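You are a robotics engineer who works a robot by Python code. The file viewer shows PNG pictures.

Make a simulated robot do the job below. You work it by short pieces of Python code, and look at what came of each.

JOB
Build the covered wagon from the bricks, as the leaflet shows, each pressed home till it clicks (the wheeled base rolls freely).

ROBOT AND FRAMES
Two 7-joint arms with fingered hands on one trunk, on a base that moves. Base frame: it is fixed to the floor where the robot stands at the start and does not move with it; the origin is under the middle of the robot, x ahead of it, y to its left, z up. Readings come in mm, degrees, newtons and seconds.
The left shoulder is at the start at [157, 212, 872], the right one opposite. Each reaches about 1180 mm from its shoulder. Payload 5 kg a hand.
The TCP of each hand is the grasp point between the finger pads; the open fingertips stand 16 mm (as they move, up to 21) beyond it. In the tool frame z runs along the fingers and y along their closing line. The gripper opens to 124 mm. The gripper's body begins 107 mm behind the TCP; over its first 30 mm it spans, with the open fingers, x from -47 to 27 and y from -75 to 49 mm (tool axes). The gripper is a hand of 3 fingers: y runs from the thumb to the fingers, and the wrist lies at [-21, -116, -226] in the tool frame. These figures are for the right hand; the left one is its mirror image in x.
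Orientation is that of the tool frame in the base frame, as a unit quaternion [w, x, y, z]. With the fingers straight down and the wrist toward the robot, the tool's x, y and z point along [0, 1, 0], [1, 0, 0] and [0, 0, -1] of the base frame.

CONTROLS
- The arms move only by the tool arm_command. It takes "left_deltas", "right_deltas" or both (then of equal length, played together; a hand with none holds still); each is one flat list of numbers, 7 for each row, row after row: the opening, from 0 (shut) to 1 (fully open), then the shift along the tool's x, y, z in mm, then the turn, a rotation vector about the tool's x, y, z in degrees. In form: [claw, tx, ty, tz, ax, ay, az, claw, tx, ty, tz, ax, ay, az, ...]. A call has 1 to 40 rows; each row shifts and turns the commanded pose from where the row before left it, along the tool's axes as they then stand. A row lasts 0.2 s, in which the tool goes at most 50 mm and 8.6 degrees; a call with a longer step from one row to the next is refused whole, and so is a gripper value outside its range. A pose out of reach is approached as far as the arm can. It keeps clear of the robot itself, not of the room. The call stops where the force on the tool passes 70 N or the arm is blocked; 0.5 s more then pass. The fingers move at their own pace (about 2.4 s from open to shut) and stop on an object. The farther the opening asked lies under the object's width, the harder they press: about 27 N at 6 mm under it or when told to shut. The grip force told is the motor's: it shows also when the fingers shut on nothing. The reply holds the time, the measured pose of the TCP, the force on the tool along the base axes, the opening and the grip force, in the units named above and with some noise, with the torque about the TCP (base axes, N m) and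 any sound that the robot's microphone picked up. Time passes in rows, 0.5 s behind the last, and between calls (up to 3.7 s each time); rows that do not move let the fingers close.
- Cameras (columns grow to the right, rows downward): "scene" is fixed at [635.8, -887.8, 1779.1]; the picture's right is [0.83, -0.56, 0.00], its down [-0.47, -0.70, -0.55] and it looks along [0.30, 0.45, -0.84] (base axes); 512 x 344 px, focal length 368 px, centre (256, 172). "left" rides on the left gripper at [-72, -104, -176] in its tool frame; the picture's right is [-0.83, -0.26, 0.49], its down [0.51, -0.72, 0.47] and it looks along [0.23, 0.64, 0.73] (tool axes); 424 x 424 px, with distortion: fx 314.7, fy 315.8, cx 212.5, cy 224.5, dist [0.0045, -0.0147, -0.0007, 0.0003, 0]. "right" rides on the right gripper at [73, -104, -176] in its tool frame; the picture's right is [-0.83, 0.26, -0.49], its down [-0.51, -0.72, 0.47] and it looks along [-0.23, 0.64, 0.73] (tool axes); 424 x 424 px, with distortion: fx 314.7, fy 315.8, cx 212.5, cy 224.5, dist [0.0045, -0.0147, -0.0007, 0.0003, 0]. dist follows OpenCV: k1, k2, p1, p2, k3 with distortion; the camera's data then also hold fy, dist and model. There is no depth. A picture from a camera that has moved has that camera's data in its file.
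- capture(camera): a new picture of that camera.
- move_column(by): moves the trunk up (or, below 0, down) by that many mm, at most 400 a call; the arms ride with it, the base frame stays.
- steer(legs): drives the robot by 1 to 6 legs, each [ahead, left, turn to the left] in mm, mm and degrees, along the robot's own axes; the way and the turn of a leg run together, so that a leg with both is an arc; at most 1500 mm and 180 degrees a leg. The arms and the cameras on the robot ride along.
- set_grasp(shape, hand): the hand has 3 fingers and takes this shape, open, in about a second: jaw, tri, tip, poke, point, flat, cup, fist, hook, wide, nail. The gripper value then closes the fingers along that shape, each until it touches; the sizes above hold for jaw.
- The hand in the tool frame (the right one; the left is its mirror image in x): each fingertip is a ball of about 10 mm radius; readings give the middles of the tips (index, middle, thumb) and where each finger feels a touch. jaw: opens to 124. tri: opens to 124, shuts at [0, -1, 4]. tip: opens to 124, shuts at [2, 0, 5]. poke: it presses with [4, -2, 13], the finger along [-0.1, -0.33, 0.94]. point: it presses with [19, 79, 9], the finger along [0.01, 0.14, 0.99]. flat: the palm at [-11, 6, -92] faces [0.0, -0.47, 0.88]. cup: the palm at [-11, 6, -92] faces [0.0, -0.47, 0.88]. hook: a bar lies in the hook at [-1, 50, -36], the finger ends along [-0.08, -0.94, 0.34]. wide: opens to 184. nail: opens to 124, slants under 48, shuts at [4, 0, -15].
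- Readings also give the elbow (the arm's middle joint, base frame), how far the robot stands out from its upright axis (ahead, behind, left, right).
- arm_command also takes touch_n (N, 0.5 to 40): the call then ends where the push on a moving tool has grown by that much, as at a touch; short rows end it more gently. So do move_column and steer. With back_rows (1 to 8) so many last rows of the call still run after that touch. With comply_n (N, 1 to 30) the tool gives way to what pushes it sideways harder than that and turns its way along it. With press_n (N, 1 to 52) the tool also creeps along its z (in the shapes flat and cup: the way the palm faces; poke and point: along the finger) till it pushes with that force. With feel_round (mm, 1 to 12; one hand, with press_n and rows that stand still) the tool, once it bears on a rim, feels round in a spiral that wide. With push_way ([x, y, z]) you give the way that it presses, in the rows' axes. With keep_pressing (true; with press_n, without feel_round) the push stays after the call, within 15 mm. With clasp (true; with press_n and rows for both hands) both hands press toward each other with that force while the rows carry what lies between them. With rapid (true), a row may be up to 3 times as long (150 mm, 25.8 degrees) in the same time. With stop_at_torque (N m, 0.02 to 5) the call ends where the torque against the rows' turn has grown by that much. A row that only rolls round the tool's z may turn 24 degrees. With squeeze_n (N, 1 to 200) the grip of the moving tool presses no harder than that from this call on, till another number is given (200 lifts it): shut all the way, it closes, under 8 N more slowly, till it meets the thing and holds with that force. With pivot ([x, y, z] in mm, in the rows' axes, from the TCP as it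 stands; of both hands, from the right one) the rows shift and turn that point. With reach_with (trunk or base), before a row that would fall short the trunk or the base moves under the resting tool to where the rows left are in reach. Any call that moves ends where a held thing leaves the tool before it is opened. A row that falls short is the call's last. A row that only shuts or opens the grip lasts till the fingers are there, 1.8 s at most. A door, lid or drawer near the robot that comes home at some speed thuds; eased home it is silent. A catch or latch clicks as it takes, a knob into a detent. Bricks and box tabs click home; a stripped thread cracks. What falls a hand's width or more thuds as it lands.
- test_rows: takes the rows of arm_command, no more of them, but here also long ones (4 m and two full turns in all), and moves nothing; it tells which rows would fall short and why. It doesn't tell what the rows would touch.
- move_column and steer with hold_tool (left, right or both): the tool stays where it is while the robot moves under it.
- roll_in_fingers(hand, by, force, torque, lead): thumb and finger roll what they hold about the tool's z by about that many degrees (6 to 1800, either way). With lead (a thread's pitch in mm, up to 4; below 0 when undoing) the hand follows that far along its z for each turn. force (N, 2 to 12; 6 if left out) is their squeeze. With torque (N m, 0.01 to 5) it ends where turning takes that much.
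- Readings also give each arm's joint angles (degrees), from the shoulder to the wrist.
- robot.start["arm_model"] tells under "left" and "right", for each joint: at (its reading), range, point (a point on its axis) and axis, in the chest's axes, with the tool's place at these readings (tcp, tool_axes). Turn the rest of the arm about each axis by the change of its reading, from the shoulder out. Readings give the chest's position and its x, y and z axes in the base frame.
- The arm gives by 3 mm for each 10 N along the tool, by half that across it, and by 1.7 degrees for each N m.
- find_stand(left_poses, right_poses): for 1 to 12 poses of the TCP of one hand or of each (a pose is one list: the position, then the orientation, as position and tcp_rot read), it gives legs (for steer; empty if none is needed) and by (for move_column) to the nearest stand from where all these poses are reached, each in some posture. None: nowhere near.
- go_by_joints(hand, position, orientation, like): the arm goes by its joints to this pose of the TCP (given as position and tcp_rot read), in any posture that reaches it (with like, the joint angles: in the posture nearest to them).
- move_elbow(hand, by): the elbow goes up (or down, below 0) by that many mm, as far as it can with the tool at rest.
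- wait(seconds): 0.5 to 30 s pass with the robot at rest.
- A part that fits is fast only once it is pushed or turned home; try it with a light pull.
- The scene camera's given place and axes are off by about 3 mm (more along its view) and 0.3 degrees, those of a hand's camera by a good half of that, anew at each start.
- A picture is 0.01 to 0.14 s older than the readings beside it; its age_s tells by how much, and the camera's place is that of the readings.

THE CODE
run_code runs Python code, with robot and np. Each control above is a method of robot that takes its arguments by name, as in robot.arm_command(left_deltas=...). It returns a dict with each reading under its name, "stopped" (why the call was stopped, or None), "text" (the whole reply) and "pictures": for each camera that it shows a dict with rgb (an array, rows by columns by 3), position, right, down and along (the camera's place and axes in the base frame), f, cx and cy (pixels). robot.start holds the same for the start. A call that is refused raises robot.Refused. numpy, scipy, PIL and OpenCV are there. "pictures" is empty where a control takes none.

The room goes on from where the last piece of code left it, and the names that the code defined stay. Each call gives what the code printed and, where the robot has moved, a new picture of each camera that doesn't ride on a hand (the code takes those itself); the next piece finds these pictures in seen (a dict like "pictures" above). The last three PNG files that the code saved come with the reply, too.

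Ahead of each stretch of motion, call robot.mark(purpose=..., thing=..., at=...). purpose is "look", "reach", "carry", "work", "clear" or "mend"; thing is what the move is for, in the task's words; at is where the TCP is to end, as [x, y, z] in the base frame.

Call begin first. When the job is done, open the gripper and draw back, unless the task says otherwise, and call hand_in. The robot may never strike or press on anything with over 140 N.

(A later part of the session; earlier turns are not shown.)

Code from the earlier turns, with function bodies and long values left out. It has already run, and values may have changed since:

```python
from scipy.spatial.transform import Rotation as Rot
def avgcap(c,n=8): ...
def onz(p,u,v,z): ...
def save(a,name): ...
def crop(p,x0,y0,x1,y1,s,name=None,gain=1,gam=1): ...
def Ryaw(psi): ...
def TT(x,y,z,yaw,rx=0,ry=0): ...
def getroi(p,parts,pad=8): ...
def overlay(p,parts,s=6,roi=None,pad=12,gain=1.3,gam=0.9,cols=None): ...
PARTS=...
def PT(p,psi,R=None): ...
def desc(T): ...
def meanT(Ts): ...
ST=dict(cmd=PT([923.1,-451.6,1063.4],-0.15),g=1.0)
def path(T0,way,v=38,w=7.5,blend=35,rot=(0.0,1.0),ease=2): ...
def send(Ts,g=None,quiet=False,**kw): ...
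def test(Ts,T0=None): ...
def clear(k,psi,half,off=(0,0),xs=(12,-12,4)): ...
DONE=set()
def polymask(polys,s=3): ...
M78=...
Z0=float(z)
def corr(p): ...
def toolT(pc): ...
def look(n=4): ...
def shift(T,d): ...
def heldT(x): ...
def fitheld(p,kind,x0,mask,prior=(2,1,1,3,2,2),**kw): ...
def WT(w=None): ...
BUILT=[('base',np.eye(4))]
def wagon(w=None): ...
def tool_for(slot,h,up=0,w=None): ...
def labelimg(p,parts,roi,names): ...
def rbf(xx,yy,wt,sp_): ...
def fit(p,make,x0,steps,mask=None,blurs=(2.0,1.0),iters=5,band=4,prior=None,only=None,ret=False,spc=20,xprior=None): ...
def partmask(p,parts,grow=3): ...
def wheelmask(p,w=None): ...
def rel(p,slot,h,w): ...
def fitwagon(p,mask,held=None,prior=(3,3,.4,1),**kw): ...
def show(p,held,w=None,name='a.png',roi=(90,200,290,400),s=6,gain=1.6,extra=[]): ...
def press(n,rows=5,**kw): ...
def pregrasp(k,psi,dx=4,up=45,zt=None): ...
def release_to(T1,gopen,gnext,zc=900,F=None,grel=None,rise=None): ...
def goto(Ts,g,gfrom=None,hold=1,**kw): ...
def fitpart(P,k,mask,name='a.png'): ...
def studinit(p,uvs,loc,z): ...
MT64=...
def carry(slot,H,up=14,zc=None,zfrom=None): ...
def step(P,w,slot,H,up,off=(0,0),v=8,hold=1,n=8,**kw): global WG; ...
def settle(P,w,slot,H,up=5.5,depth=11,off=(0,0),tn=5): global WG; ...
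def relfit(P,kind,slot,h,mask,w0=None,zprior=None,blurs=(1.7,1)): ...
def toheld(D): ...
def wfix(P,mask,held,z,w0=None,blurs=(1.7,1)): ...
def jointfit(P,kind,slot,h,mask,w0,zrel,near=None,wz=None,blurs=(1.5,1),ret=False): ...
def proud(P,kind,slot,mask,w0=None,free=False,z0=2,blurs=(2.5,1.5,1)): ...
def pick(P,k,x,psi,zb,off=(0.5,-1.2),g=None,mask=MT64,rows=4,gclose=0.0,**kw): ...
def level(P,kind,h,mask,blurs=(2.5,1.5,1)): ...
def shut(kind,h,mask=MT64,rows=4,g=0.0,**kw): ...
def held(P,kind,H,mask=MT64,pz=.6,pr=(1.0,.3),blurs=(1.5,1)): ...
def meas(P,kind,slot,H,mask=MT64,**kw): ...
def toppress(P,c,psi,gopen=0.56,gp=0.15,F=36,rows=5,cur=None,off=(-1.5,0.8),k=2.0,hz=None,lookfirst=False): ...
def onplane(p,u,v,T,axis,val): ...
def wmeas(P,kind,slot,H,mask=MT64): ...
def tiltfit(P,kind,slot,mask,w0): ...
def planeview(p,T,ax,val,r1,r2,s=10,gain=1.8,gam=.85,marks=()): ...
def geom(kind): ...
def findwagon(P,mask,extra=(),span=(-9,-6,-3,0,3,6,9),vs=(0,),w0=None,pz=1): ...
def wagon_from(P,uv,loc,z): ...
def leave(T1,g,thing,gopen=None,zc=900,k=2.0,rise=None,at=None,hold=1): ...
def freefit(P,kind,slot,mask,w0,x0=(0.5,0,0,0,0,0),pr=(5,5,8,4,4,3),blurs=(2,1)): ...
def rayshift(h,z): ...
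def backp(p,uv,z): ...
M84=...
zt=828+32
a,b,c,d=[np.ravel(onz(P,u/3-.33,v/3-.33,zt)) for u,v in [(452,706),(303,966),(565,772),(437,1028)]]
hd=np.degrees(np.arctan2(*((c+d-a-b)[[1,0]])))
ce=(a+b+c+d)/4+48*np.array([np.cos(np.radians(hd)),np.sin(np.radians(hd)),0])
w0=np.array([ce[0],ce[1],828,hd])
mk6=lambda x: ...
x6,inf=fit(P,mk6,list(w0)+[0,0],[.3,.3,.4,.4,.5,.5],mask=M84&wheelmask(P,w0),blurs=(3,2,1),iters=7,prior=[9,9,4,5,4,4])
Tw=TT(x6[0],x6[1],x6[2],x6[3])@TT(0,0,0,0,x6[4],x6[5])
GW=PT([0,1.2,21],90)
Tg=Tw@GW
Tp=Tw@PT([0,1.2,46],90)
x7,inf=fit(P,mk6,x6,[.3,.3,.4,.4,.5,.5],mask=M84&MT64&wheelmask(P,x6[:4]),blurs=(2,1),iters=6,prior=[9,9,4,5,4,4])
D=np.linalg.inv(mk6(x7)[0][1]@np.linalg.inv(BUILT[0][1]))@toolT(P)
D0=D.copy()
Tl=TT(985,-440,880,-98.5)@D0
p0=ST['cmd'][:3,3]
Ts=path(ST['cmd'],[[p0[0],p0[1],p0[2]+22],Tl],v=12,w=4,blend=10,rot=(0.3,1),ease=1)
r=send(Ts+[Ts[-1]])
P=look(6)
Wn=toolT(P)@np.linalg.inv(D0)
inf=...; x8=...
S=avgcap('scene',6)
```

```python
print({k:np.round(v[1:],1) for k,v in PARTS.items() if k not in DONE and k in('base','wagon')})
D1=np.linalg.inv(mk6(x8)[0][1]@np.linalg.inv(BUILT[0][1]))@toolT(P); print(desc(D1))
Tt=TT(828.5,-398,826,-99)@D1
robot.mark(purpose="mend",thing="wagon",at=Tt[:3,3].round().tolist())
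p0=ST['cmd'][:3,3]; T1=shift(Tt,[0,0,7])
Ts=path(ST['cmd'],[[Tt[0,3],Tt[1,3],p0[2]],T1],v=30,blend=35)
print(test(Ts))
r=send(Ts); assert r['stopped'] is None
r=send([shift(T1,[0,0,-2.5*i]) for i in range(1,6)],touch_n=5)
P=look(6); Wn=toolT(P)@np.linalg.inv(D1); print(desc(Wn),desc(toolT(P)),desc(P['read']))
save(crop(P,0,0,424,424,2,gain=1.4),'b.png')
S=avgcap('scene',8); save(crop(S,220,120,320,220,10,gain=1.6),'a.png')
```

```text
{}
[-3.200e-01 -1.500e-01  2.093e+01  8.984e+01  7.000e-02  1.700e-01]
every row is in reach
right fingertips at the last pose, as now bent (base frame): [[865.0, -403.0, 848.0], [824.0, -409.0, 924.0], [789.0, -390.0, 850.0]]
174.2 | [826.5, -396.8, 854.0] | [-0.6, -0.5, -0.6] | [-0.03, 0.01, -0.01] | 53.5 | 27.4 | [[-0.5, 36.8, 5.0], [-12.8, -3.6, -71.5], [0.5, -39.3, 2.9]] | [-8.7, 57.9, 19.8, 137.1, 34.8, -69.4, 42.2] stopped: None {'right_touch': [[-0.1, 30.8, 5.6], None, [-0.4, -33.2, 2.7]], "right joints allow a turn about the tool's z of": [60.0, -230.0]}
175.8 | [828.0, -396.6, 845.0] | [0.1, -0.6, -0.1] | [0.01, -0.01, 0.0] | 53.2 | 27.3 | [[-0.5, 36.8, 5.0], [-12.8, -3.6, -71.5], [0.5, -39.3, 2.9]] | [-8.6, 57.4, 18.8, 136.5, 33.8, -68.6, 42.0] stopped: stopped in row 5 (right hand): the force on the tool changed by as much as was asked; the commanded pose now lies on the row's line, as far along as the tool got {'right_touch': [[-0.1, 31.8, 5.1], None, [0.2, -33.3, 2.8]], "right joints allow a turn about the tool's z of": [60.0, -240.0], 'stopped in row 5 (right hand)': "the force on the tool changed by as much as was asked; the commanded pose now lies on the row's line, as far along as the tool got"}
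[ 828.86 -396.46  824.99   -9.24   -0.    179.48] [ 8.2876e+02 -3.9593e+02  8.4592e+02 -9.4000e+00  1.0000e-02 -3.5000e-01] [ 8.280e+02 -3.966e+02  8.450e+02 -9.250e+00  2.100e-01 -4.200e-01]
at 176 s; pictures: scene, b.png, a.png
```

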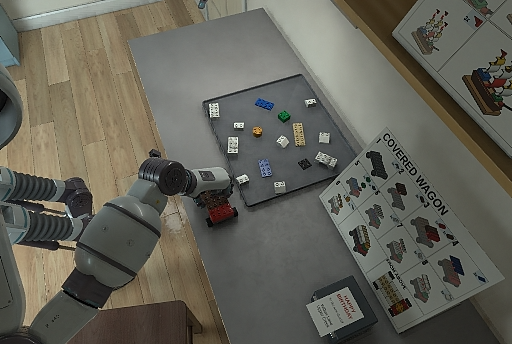

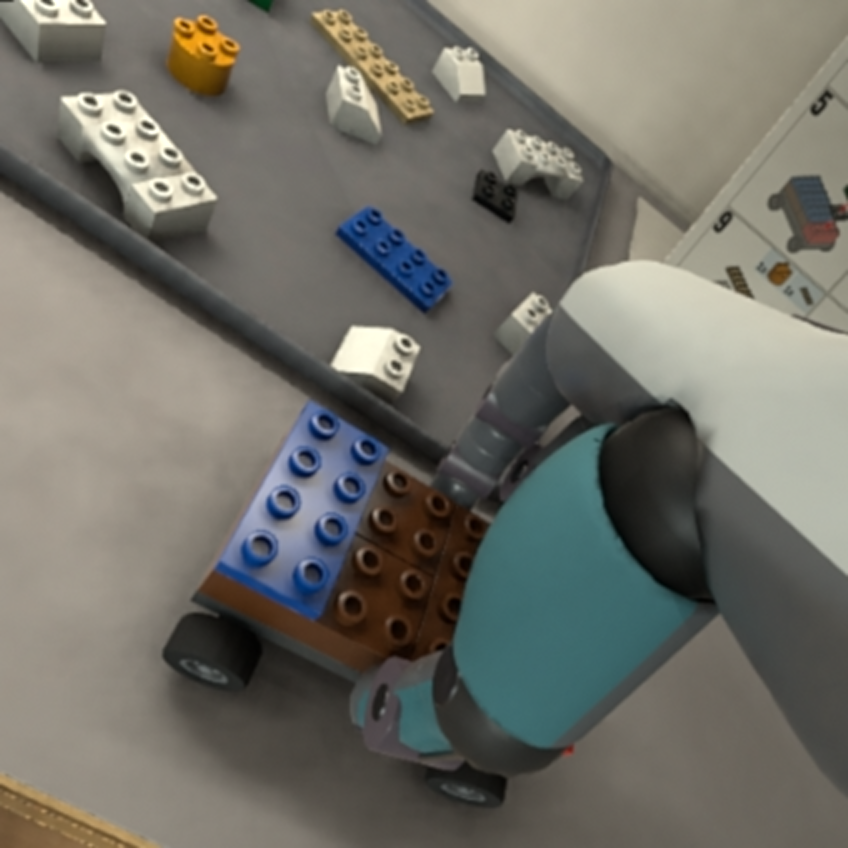

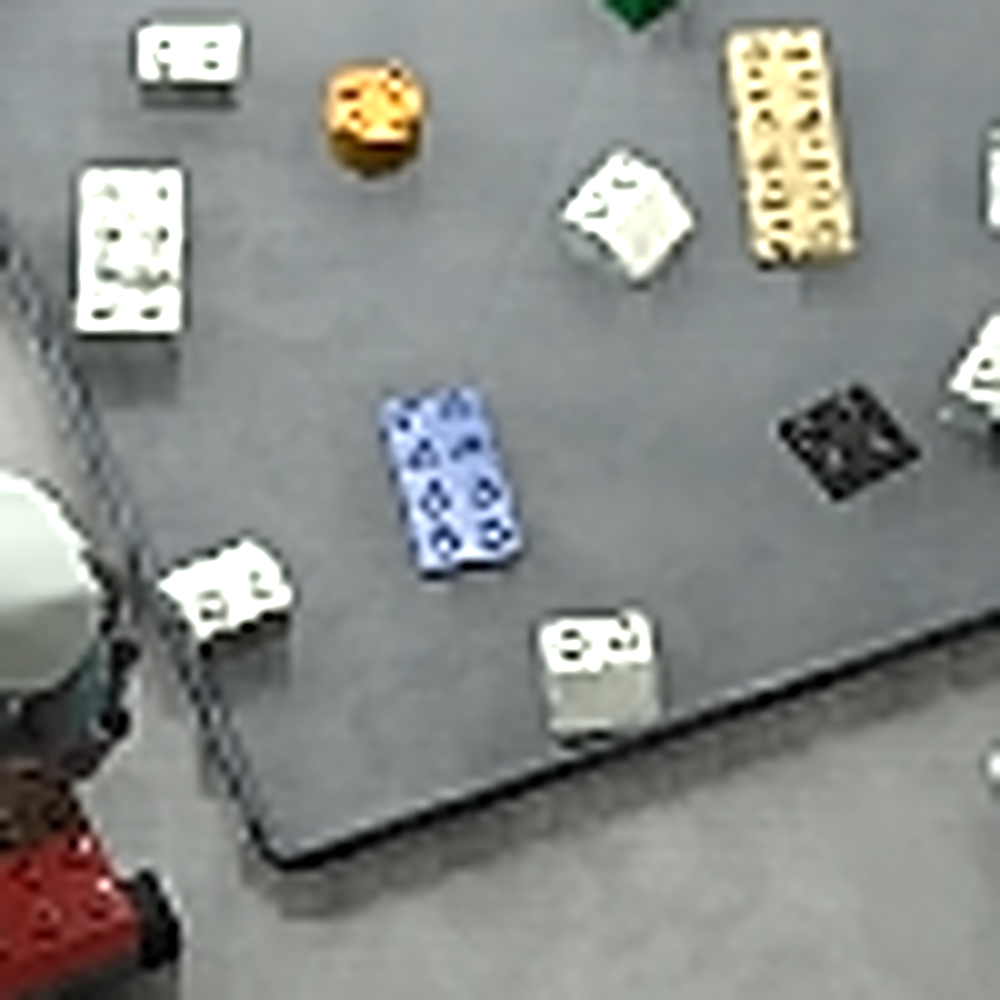

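```python
WG=np.array([828.9,-396.5,825.8,-99.3])
print(S.keys()); 
Sc=corr(S) if False else S
for k,(u,v),hd,zz in [('blue2',(450,480),70,6),('s5',(597,672),-125,10),('s6',(225,590),160,12)]:
    q=np.ravel(onz(S,220+u/10-.5,120+v/10-.5,Z0+zz)); 
    best=None
    for dh in (-20,0,20):
        x,inf=fit(S,lambda x:[(PARTS[k][0],TT(x[0],x[1],Z0,x[2]))],[q[0],q[1],hd+dh],[.6,.6,2],blurs=(1.5,1))
        if best is None or inf['rms']<best[1]: best=(x,inf['rms'])
    print(k,q.round(1),best)
    PARTS[k][1:]=list(best[0])
for k in ['yellow','s3','black','arch2']:
    v=PARTS[k]; x,inf=fit(S,lambda x:[(v[0],TT(x[0],x[1],Z0,x[2]))],v[1:],[.6,.6,2],blurs=(1.5,1)); print(k,np.round(v[1:],1),x.round(1))
mk=MT64&M84&partmask(P,wagon(WG))
for k in ['blue2','s6']:
    x=fitpart(P,k,mk,None); PARTS[k][1:]=list(x)
save(overlay(P,[(PARTS[k][0],TT(PARTS[k][1],PARTS[k][2],Z0,PARTS[k][3])) for k in ['blue2','s6','s5','black']],6,roi=(140,60,310,220),gain=1.4),'b.png')
save(overlay(S,[(PARTS[k][0],TT(PARTS[k][1],PARTS[k][2],Z0,PARTS[k][3])) for k in ['blue2','s6','s5','black']],10,roi=(220,140,320,220),gain=1.4),'a.png')
```

```text
dict_keys(['position', 'right', 'down', 'along', 'f', 'cx', 'cy', 'age_s', 'rgb'])
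blue2 [1020.3 -362.2  810.3] (array([1020.22864891, -362.1967828 ,   68.51650793]), 18.6)
s5 [1016.  -447.6  814.3] (array([1014.75714401, -450.61835004, -115.29034869]), 19.8)
s6 [ 936.9 -360.5  816.3] (array([ 936.29424513, -361.23404134,  165.55481035]), 32.2)
yellow [1083.3 -238.4  -25.5] [1080.  -230.4  -27.5]
s3 [1129.5 -320.8  -70.5] [1125.4 -313.8  -69.9]
black [1139.2 -428.6   -1.7] [ 1.1371e+03 -4.1920e+02 -1.1000e+00]
arch2 [ 982.1 -244.6   55.3] [ 979.9 -240.3   56.5]
blue2 [1020.2 -362.2   68.5] -> [1026.8  -370.82   68.23] [0.1  0.08 0.23] 5.3
s6 [ 936.3 -361.2  165.6] -> [ 942.63 -369.9   169.9 ] [0.23 0.23 0.91] 21.3
at 176 s; pictures: b.png, a.png
```

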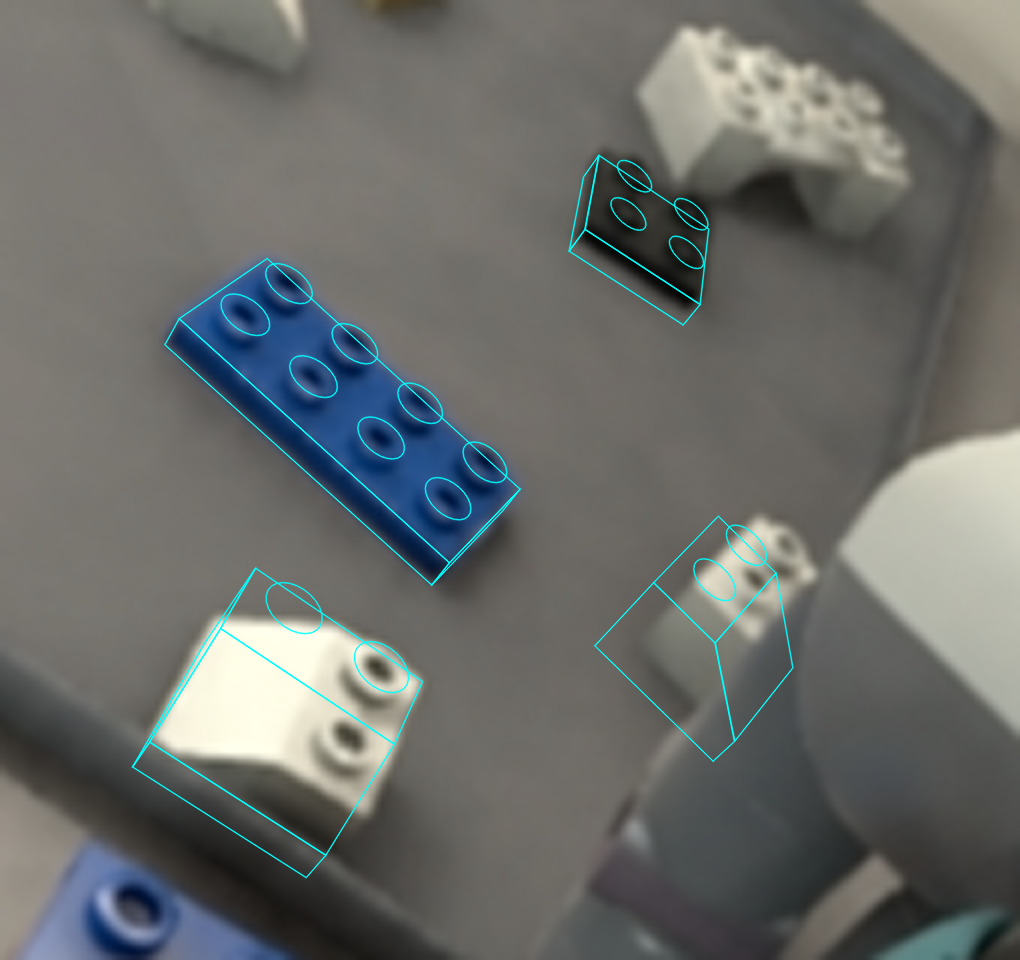

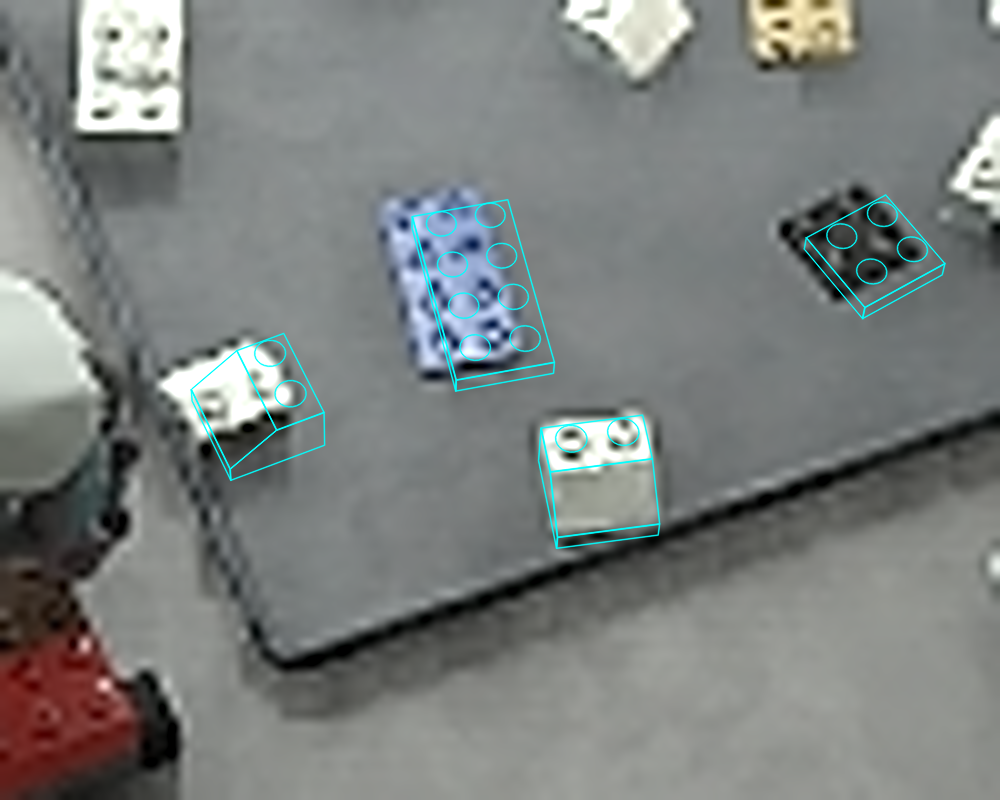

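```python
PARTS['s6'][1:]=[940,-372,88]; x=fitpart(P,'s6',mk,'b.png'); PARTS['s6'][1:]=list(x)
PARTS['s5'][1:]=[1021,-459.5,-115]
print(clear('blue2',68,37,xs=(0,0,0)))
def free(r=None):
    r=ST['r'] if r is None else r
    return r.get('right_touch') is None or all(t is None for t in r['right_touch'])
def letgo(P,gopen,k=2.3,rise=0,gduring=False):
    """unload, open, optionally rise; raises if a finger still touches"""
    F=ST['r']['right_contact_force'][2]; cur=meanT([toolT(P),P['read']]); d=max(F,0)/k; d=d if d>0.8 else 0
    fs=[.55,.2,-.05] if d>10 else [.35,-.05] if d>4 else [0] if d else []
    ST['cmd']=shift(cur,[0,0,-d]); pre=[shift(cur,[0,0,-d*f]) for f in fs]; cur=pre[-1] if pre else cur
    robot.mark(purpose="clear",thing=ST['thing'],at=[round(float(v)) for v in cur[:3,3]+[0,0,45]])
    Ts=pre+([] if gduring else [cur]); gs=[gopen if gduring else ST['g']]*len(pre)+([] if gduring else [gopen])
    if rise: U=path(cur,[shift(cur,[0,0,rise])],v=10,ease=1); Ts+=U; gs+=[gopen]*len(U)
    r=send(Ts,g=gs,quiet=True); print('letgo',r['right_position'],r['right_contact_force'],r['right_grip_width'],r.get('right_touch'),r['stopped'])
    if not free(r) or r['stopped']: raise RuntimeError('not free')
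def travel(T1,g,thing,zc=900,at=None,hold=1,n=6,rot=(0.12,0.92)):
    cur=ST['cmd']; p0=cur[:3,3]; p1=T1[:3,3]; zc=max(zc,p0[2]+25)
    Ts=path(cur,[[p0[0],p0[1],zc],[p1[0],p1[1],max(min(zc,900),p1[2]+12)],T1],blend=25,rot=rot)
    t=test(Ts)
    if not t.startswith('every row'): print(t); raise RuntimeError('reach')
    ST['thing']=thing
    robot.mark(purpose="reach",thing=thing,at=[round(float(v)) for v in (T1[:3,3]-[0,0,40] if at is None else at)])
    Ts=Ts+[Ts[-1]]*hold
    r=send(Ts,g=[ST['g']]*2+[g]*(len(Ts)-2),quiet=True); P=look(n)
    print(r['stopped'],r.get('heard'),r.get('right_touch'),r['right_contact_force'],r['right_joint angles'],'aim',desc(T1).round(1),'is',desc(toolT(P)).round(1))
    assert r['stopped'] is None and free(r)
    return P
np.set_printoptions(suppress=True)
letgo(P,0.62)
P=travel(pregrasp('blue2',68,0.5,up=45),0.6,'blue 2x4 plate')
x=fitpart(P,'blue2',M78)
```

```text
s6 [ 940 -372   88] -> [ 941.52 -369.75   82.12] [0.05 0.06 0.16] 8.5
[('i', np.float64(56.7), 's3'), ('m', np.float64(56.7), 's3'), ('t', np.float64(14.2), 's5')]
letgo [828.4, -396.7, 844.9] [0.4, -0.3, 0.5] 76.6 None None
None None None [0.1, 0.0, -0.6] [52.4, 58.4, -25.0, 94.1, 92.1, -74.4, -53.9] aim [1026.3 -370.6  855.6   68.     0.     0. ] is [1026.7 -369.1  855.9   68.1   -0.2    0.2]
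blue2 [1026.8 -370.8   68.2] -> [1024.73 -369.77   68.41] [0.05 0.05 0.13] 4.7
at 181 s; pictures: scene, b.png, a.png
```

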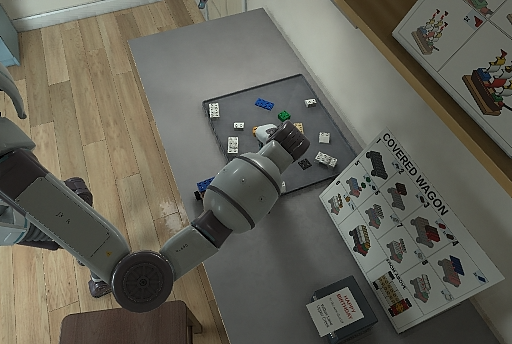

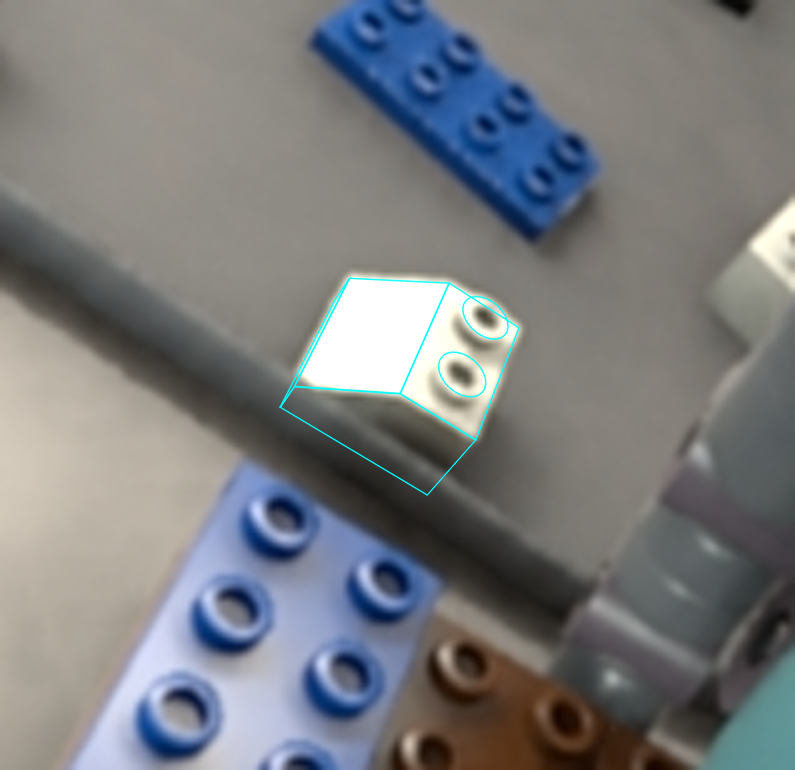

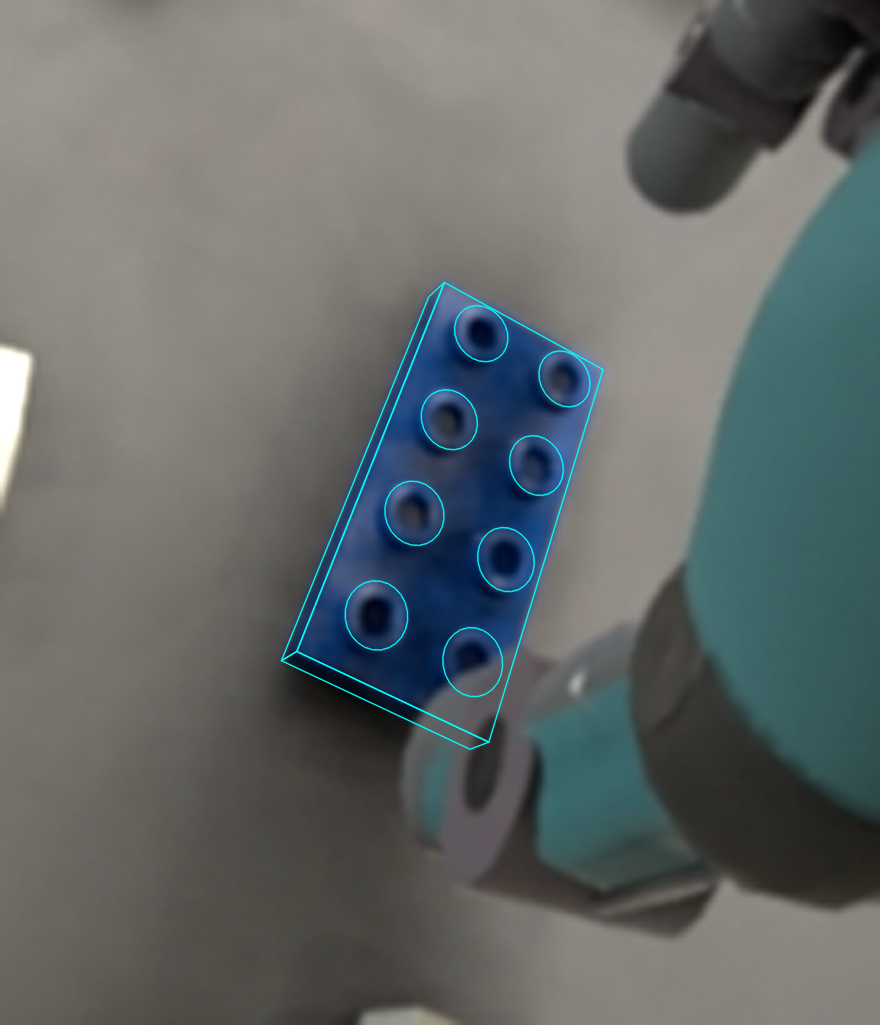

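```python
def RX(a): 
    T=np.eye(4); T[:3,:3]=Rot.from_euler('x',a,degrees=True).as_matrix(); return T
def pickflat(P,k,x,psi,g,off=(0.5,-1.5),tilt=-1.2,mask=MT64,z1=19.5):
    PARTS[k][1:]=list(x); kind=PARTS[k][0]
    cur=toolT(P); cur[2,3]=(cur[2,3]+P['read'][2,3])/2; ST['cmd']=cur
    Tg=PT(np.array([x[0],x[1],Z0+z1])-Ryaw(psi)@[off[0],off[1],0],psi)@RX(tilt)
    r=send(path(cur,[Tg],v=14,ease=1),g=g,quiet=True); print('down',r['right_position'],r['right_contact_force'],r['right_fingertips'],r.get('right_touch'))
    assert r['right_contact_force'][2]<6
    r=press(4,5); Pg=look(6); 
    h0=toheld(np.linalg.inv(toolT(Pg))@TT(x[0],x[1],Z0,x[2])); hg=level(Pg,kind,h0,mask); return Pg,hg
Pg,hg=pickflat(P,'blue2',x,68.4,0.53)
print(desc(toolT(Pg)),desc(Pg['read']))
save(overlay(Pg,[('p24',toolT(Pg)@heldT(hg))],5,pad=45,gain=1.6),'a.png')
```

```text
down [1026.1, -370.3, 823.5] [0.2, -0.4, 0.5] [[0.3, 43.2, 5.1], [-13.5, -5.0, -55.8], [0.3, -43.9, 4.0]] None
183.4 | [1024.5, -370.5, 821.8] | [0.7, -0.1, 1.5] | [-0.08, 0.05, 0.0] | 65.9 | 0.1 | [[0.3, 43.2, 5.1], [-13.5, -5.0, -55.8], [0.3, -43.9, 4.0]] | [50.0, 57.3, -25.0, 92.3, 91.6, -72.0, -56.7] stopped: None {'left_mean force': [0.01, -0.15, -0.12], 'right_mean force': [0.11, -0.13, 2.32], "right joints allow a turn about the tool's z of": [140.0, -140.0]}
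on tray: by height [ 0.48  0.1  17.6   0.33 -0.03  0.84] 4.1 by scale [ 0.42  0.17 17.74  0.35 -0.03  0.84] 4.1
[1024.39 -371.09  821.89   68.01   -0.84    0.04] [1024.5  -370.5   821.8    68.21   -0.81    0.04]
at 183 s; pictures: scene, a.png
```

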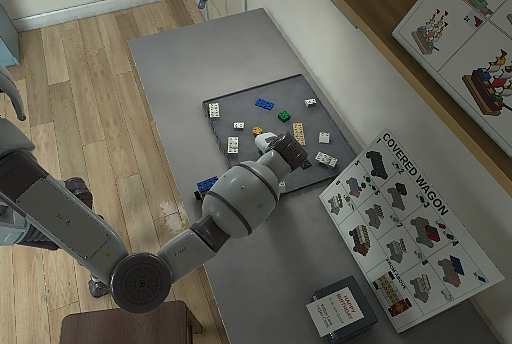

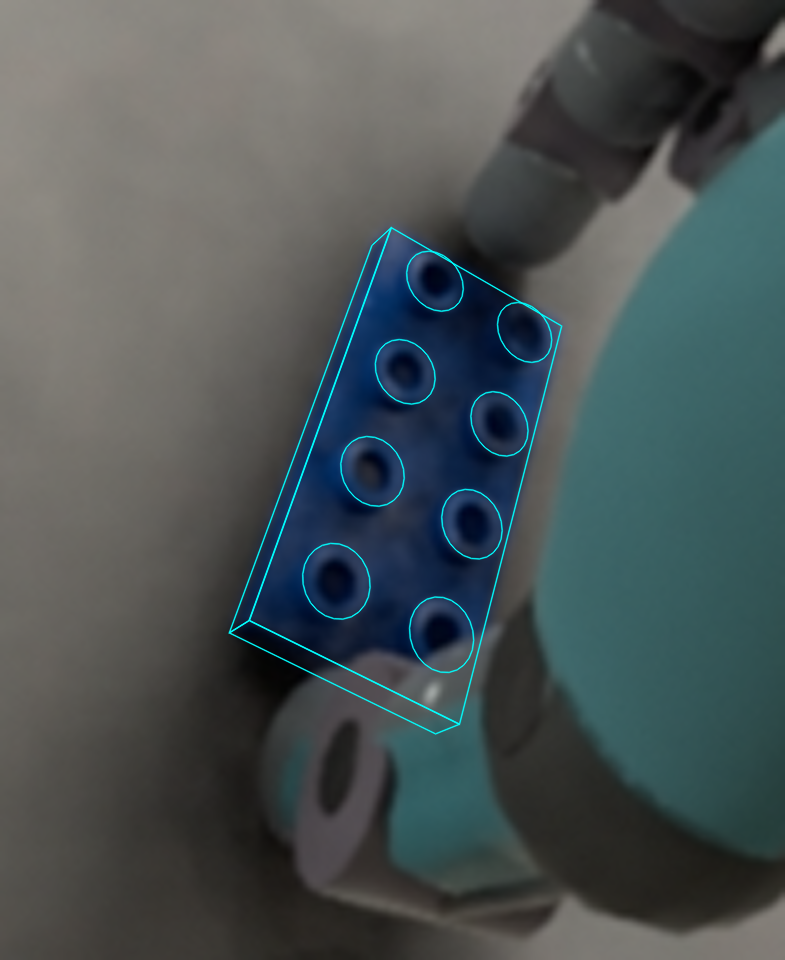

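```python
ST['g']=0.0; r=press(5,5)
P=look(6); h1=level(P,'p24',hg,MT64); print(desc(toolT(P)),desc(P['read']))
save(overlay(P,[('p24',toolT(P)@heldT(h1))],5,pad=45,gain=1.6),'a.png')
```

```text
185.3 | [1025.0, -371.1, 822.9] | [0.2, -1.3, 3.6] | [-0.08, -0.02, 0.01] | 34.7 | 24.1 | [[1.1, 29.4, 6.2], [-11.9, -4.5, -57.2], [0.0, -29.3, 4.3]] | [50.0, 57.3, -24.9, 92.3, 91.8, -72.1, -57.2] stopped: None {'left_mean force': [-0.11, 0.04, 0.03], 'right_mean force': [0.21, -0.75, 5.65], 'right_touch': [[-4.7, 31.2, 15.3], None, [-3.3, -30.0, 12.0]], "right joints allow a turn about the tool's z of": [140.0, -140.0]}
on tray: by height [ 0.97  0.24 18.45  0.2   0.18  0.96] 5.3 by scale [ 0.64  0.72 19.32  0.24  0.18  0.96] 5.3
[1023.8  -369.95  822.49   68.36   -0.96   -0.18] [1025.   -371.1   822.9    68.33   -0.97   -0.17]
at 185 s; pictures: scene, a.png
```

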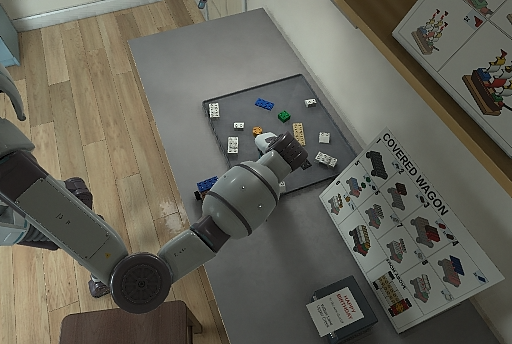

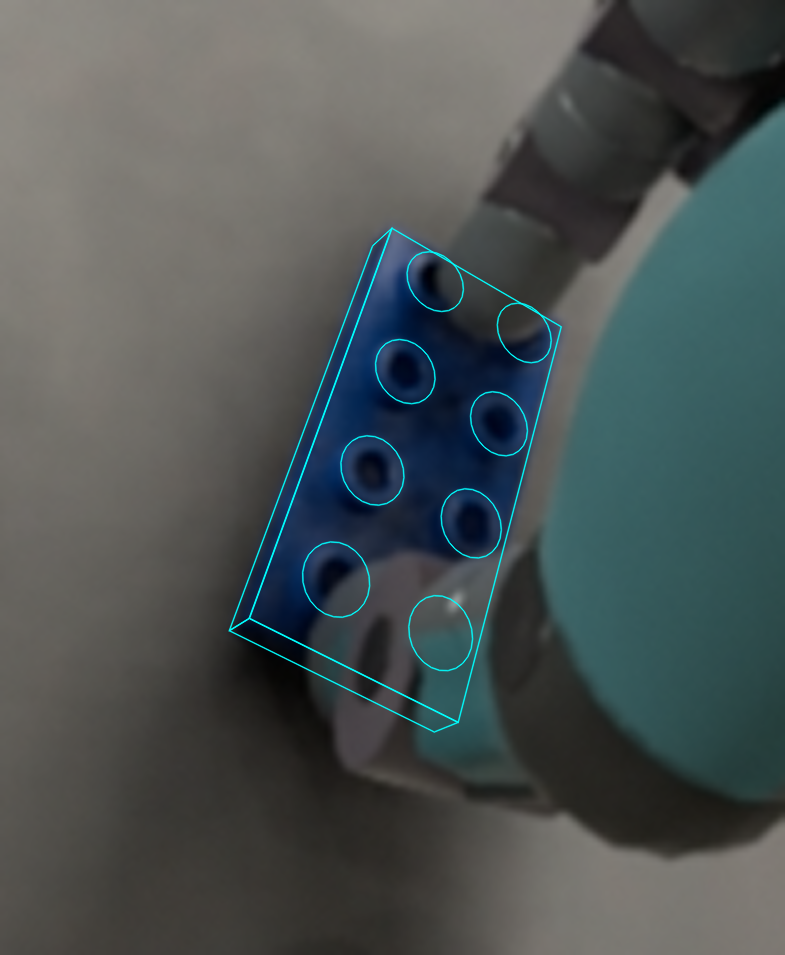

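```python
robot.mark(purpose="carry",thing=ST['thing'],at=[829,-380,870])
cur=meanT([toolT(P),P['read']]); ST['cmd']=shift(cur,[0,0,-1.5])
r=send([shift(cur,[0,0,z]) for z in (1,4,8,12,12)])
P=look(8)
MT58=MT64&polymask([[(np.array(q)/5+np.array(getroi(Pg,[('p24',toolT(Pg)@heldT(hg))],45)[:2]))*3 for q in [(430,290),(440,330),(500,355),(560,320),(700,100),(560,0),(450,200)]],[(np.array(q)/5+np.array(getroi(Pg,[('p24',toolT(Pg)@heldT(hg))],45)[:2]))*3 for q in [(300,620),(340,555),(410,540),(520,545),(785,545),(785,900),(330,790)]]])
h2=held(P,'p24',h1,MT58,pz=.6,pr=(1.5,2))
print(desc(toolT(P)),desc(P['read']))
save(overlay(P,[('p24',toolT(P)@heldT(h2))],5,pad=45,gain=1.6),'a.png')
```

```text
186.7 | [1025.1, -369.7, 834.6] | [-0.1, -0.3, -0.1] | [0.01, 0.0, 0.0] | 30.5 | 27.1 | [[4.6, 26.6, 6.3], [-12.5, -3.1, -71.1], [-0.8, -29.7, 4.4]] | [50.5, 57.6, -24.6, 92.9, 92.2, -72.7, -56.5] stopped: None {'right_touch': [[-2.8, 29.9, 15.5], None, [-7.9, -32.0, 13.3]], "right joints allow a turn about the tool's z of": [140.0, -140.0]}
held [ 1.65 -1.35 19.45  4.87  1.71  1.49] 5.2
[1025.63 -371.    833.44   68.45   -1.11   -0.14] [1025.1  -369.7   834.6    68.44   -1.1    -0.26]
at 187 s; pictures: scene, a.png
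```

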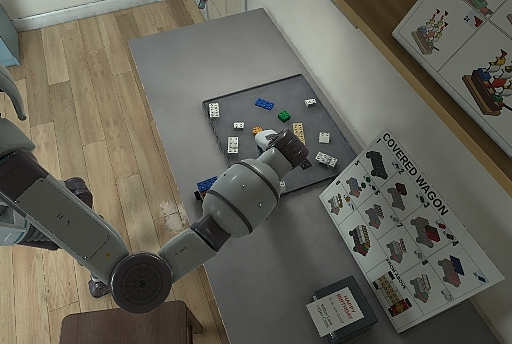

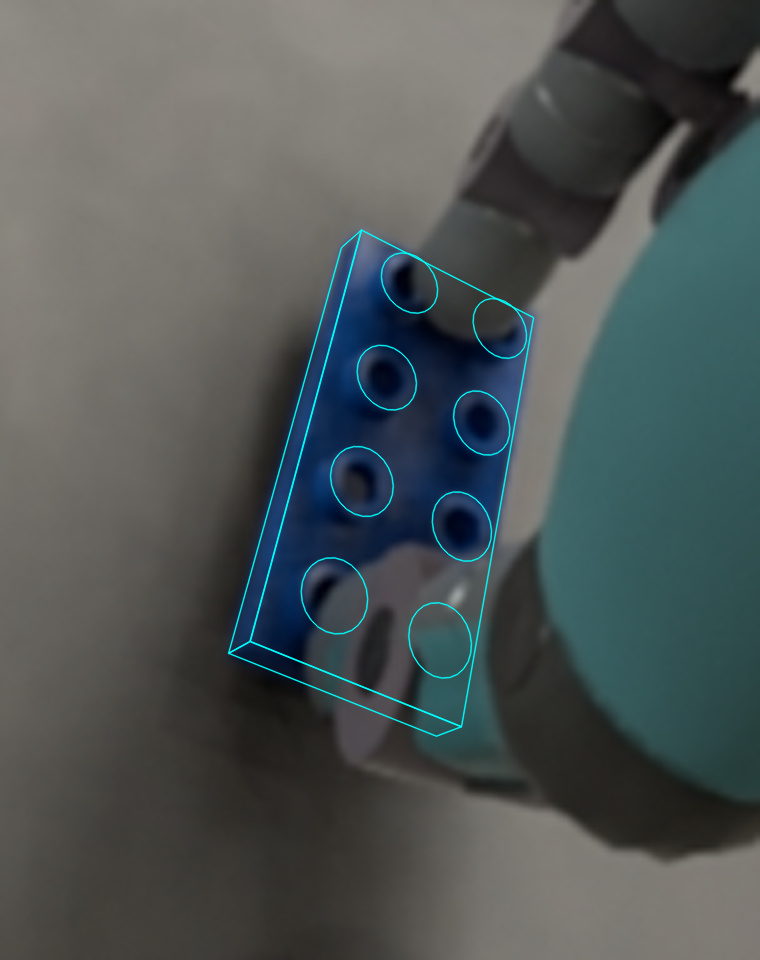

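```python
c0=ST['cmd'].copy()
r=send([shift(c0,[0,0,z]) for z in (2,6,12,18,22,22)],squeeze_n=10)
P=look(8)
h3=held(P,'p24',h2,MT58,pz=.6,pr=(1.5,2))
save(overlay(P,[('p24',toolT(P)@heldT(h3))],5,pad=45,gain=1.6),'a.png')
```

```text
188.3 | [1026.0, -369.5, 856.1] | [0.0, -0.4, -0.6] | [0.0, -0.01, 0.01] | 34.2 | 10.6 | [[0.9, 28.1, 4.8], [-11.6, -2.0, -71.3], [0.2, -29.6, 4.2]] | [51.4, 58.4, -24.0, 94.2, 92.8, -74.0, -55.0] stopped: None {'right_touch': [[-5.8, 29.9, 14.0], None, [-6.2, -32.0, 12.6]], "right joints allow a turn about the tool's z of": [140.0, -140.0]}
held [ 0.42 -0.39 19.6   1.28 -0.22 -0.41] 5.0
at 188 s; pictures: scene, a.png
```

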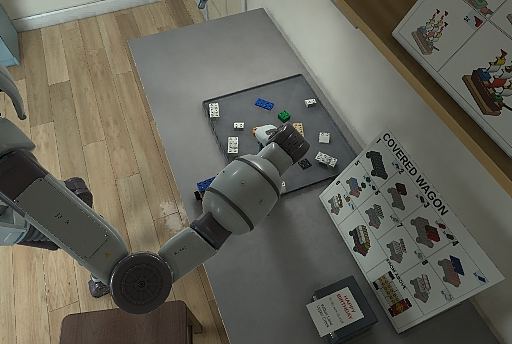

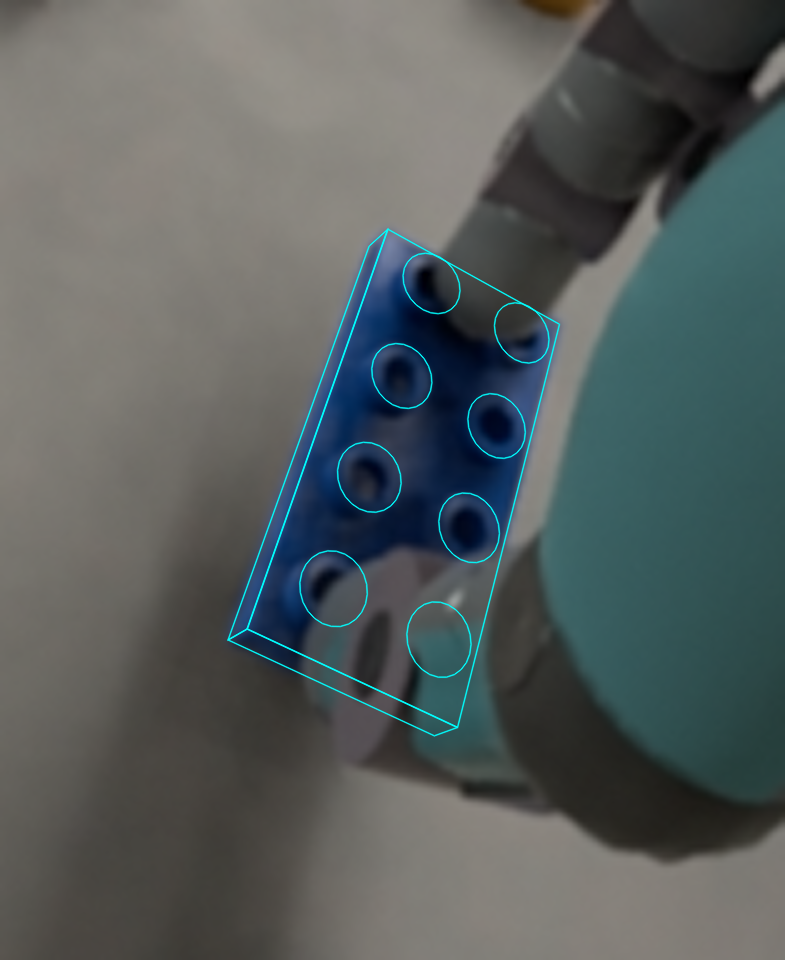

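```python
H=rayshift(h3,18.7); H[5]=0.3
slot=TT(-16,0,25.6,90)
P=carry(TT(1.5,0,0,0)@slot,H,up=14)
assert ST['r']['stopped'] is None
h=held(P,'p24',H,MT58,pz=.1,pr=(1.5,2))
w,rl=wmeas(P,'p24',slot,h,MT58)
save(overlay(P,wagon(w)[1:]+[('p24',toolT(P)@heldT(h))],5,roi=(60,170,290,424),gain=1.5),'a.png')
```

```text
191.8 | [831.2, -381.5, 883.3] | [-0.5, -1.8, 0.2] | [0.01, -0.01, 0.02] | 34.5 | 9.9 | [[0.9, 28.1, 4.8], [-11.6, -2.0, -71.3], [0.2, -29.6, 4.2]] | [33.2, 100.6, -40.2, 139.8, 28.0, -49.8, 85.9] stopped: None {'right_touch': [[-5.0, 30.1, 15.1], None, [-7.0, -32.1, 13.9]], "right joints allow a turn about the tool's z of": [70.0, -340.0]}
aim [ 831.87 -383.16  884.1   -10.58   -0.29    0.23] is [ 831.5  -381.24  884.1   -10.4    -0.1     0.29]
held [ 0.43 -1.41 18.7   1.28 -2.49  0.17] 8.1
wagon [ 827.79 -396.27  825.89  -99.24] 7.8 rel [ 0.02 -0.12 13.9  -0.06 -2.2   0.12]
at 192 s; pictures: scene, a.png
```

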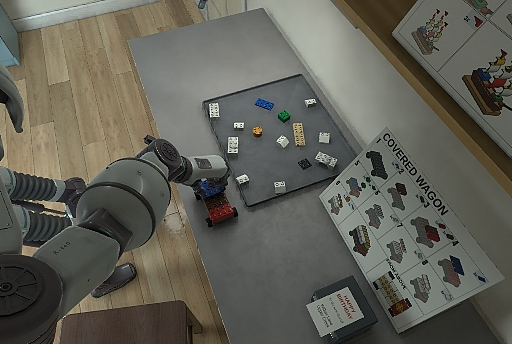

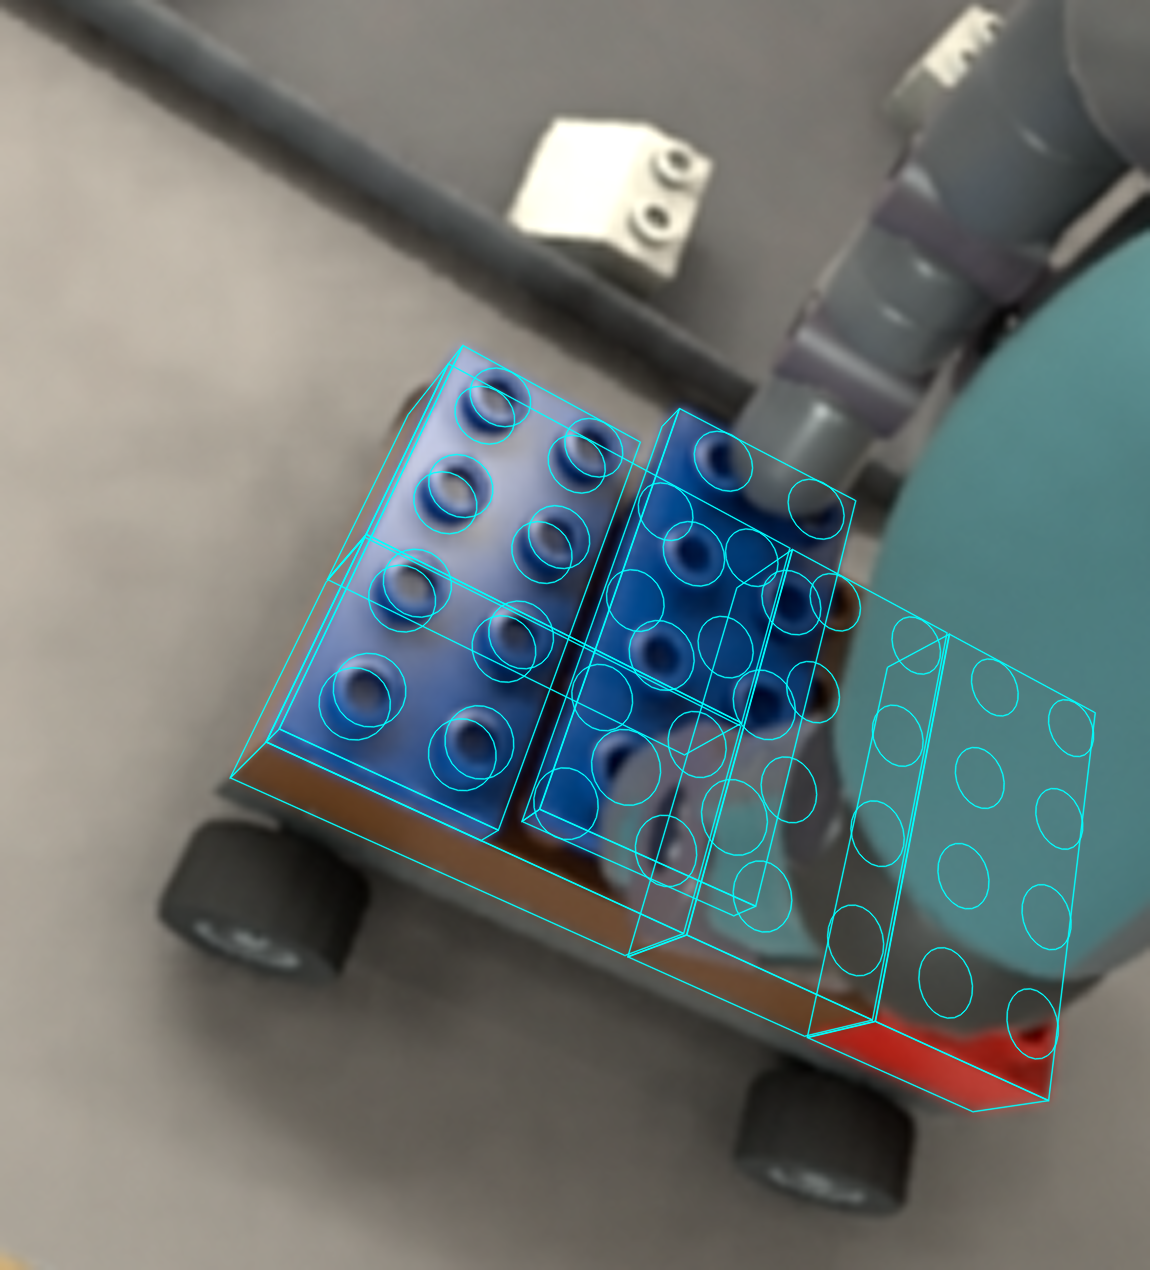

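```python
H=np.array([0.6,-1.1,18.7,1.28,-1.2,0.0])
P=step(P,w,slot,H,5.8,off=(1.0,0),v=5)
w,rl=wmeas(P,'p24',slot,H,MT58)
h=held(P,'p24',H,MT58,pz=.1,pr=(1,1)); print(rel(P,slot,h,w))
save(overlay(P,wagon(w)[-1:]+[('p24',toolT(P)@heldT(H))],6,roi=(90,210,260,380),gain=1.5),'a.png')
```

```text
192.7 | [831.9, -384.3, 875.2] | [0.2, 0.5, 0.5] | [-0.01, 0.0, -0.01] | 34.5 | 10.0 | [[0.9, 28.1, 4.8], [-11.6, -2.0, -71.3], [0.2, -29.6, 4.2]] | [33.0, 100.2, -41.3, 139.1, 26.3, -48.7, 87.1] stopped: None {'right_touch': [[-5.3, 30.1, 14.9], None, [-7.2, -32.3, 13.9]], "right joints allow a turn about the tool's z of": [100.0, -340.0]}
wagon [ 827.47 -397.42  825.37  -99.24] 8.1 rel [ 1.52  1.58  5.65  0.31 -0.23 -0.12]
held [ 0.43 -1.39 18.69  1.24 -2.53  0.14] 8.4
[ 1.68  1.28  5.66  0.17 -1.56 -0.17]
at 193 s; pictures: scene, a.png
```

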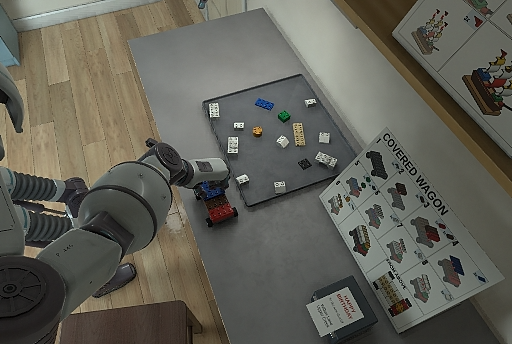

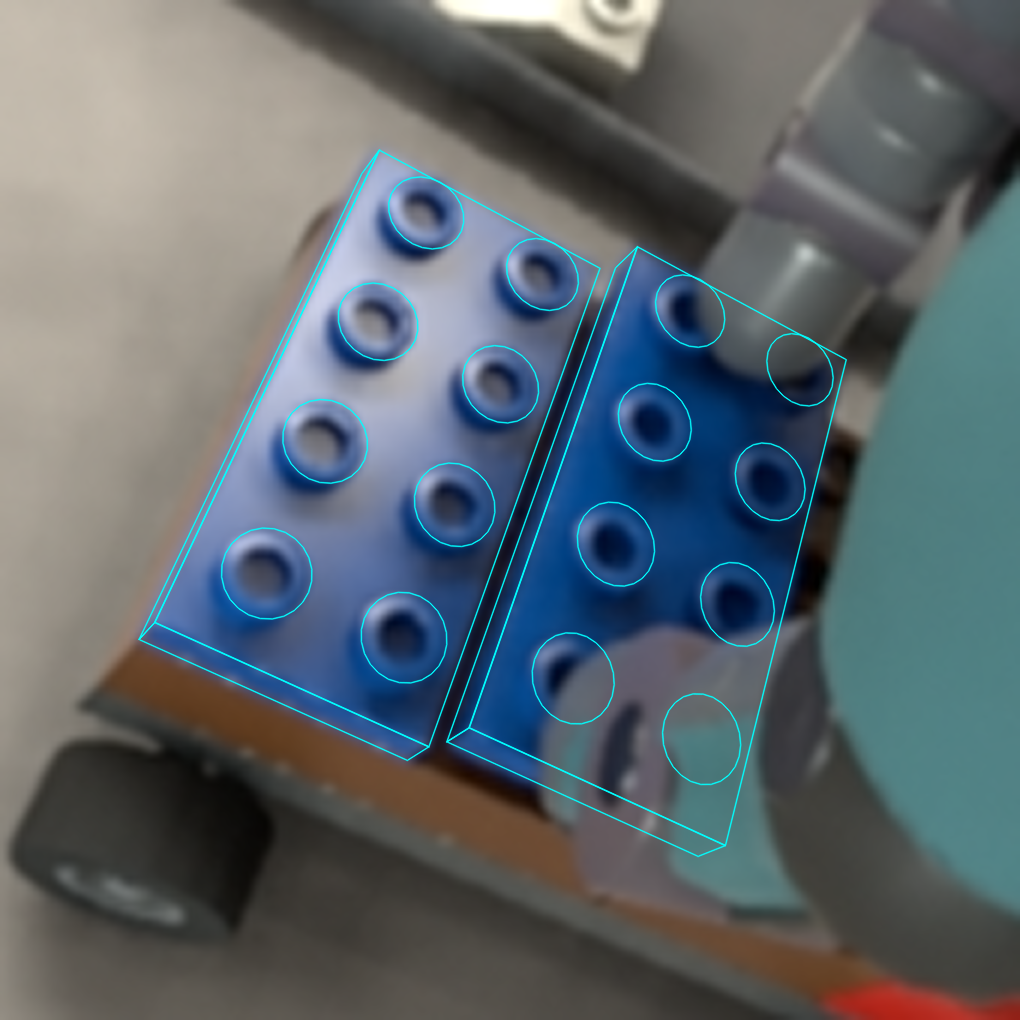

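```python
H=np.array([0.52,-1.25,18.7,1.26,-1.5,0.05])
P=settle(P,w,slot,H,up=5.2,depth=8,off=(0.1,0),tn=4)
w,rl=wmeas(P,'p24',slot,H,MT58)
x=proud(P,'p24',slot,MT58,w,free=True,z0=2); x=proud(P,'p24',slot,MT58,w,free=False,z0=2)
print(ST['r'].get('right_touch'))
save(overlay(P,wagon(x[:4])[-1:]+[('p24',WT(x[:4])@TT(0,0,x[4],0)@slot)],6,roi=(90,210,260,380),gain=1.5),'a.png')
```

```text
[831.0, -381.5, 875.3] [0.5, -1.0, 0.0] [0.03, 0.03, 0.02] None stopped in row 4 (right hand): the force on the tool changed by as much as was asked; the commanded pose now lies on the row's line, as far along as the tool got
wagon [ 826.34 -396.16  825.37  -99.1 ] 8.2 rel [-0.18  0.13  3.74  0.05  0.24 -0.33]
wagon [ 826.44 -396.2   825.21  -99.09] part up [ 2.44  0.17  0.46 -0.17] [0.34 0.15 0.18 0.23] 7.8
wagon [ 826.56 -396.26  824.98  -99.1 ] part up [3.32] [0.14] 7.9
[[-5.7, 30.0, 14.8], None, [-6.9, -31.7, 14.5]]
at 194 s; pictures: scene, a.png
```

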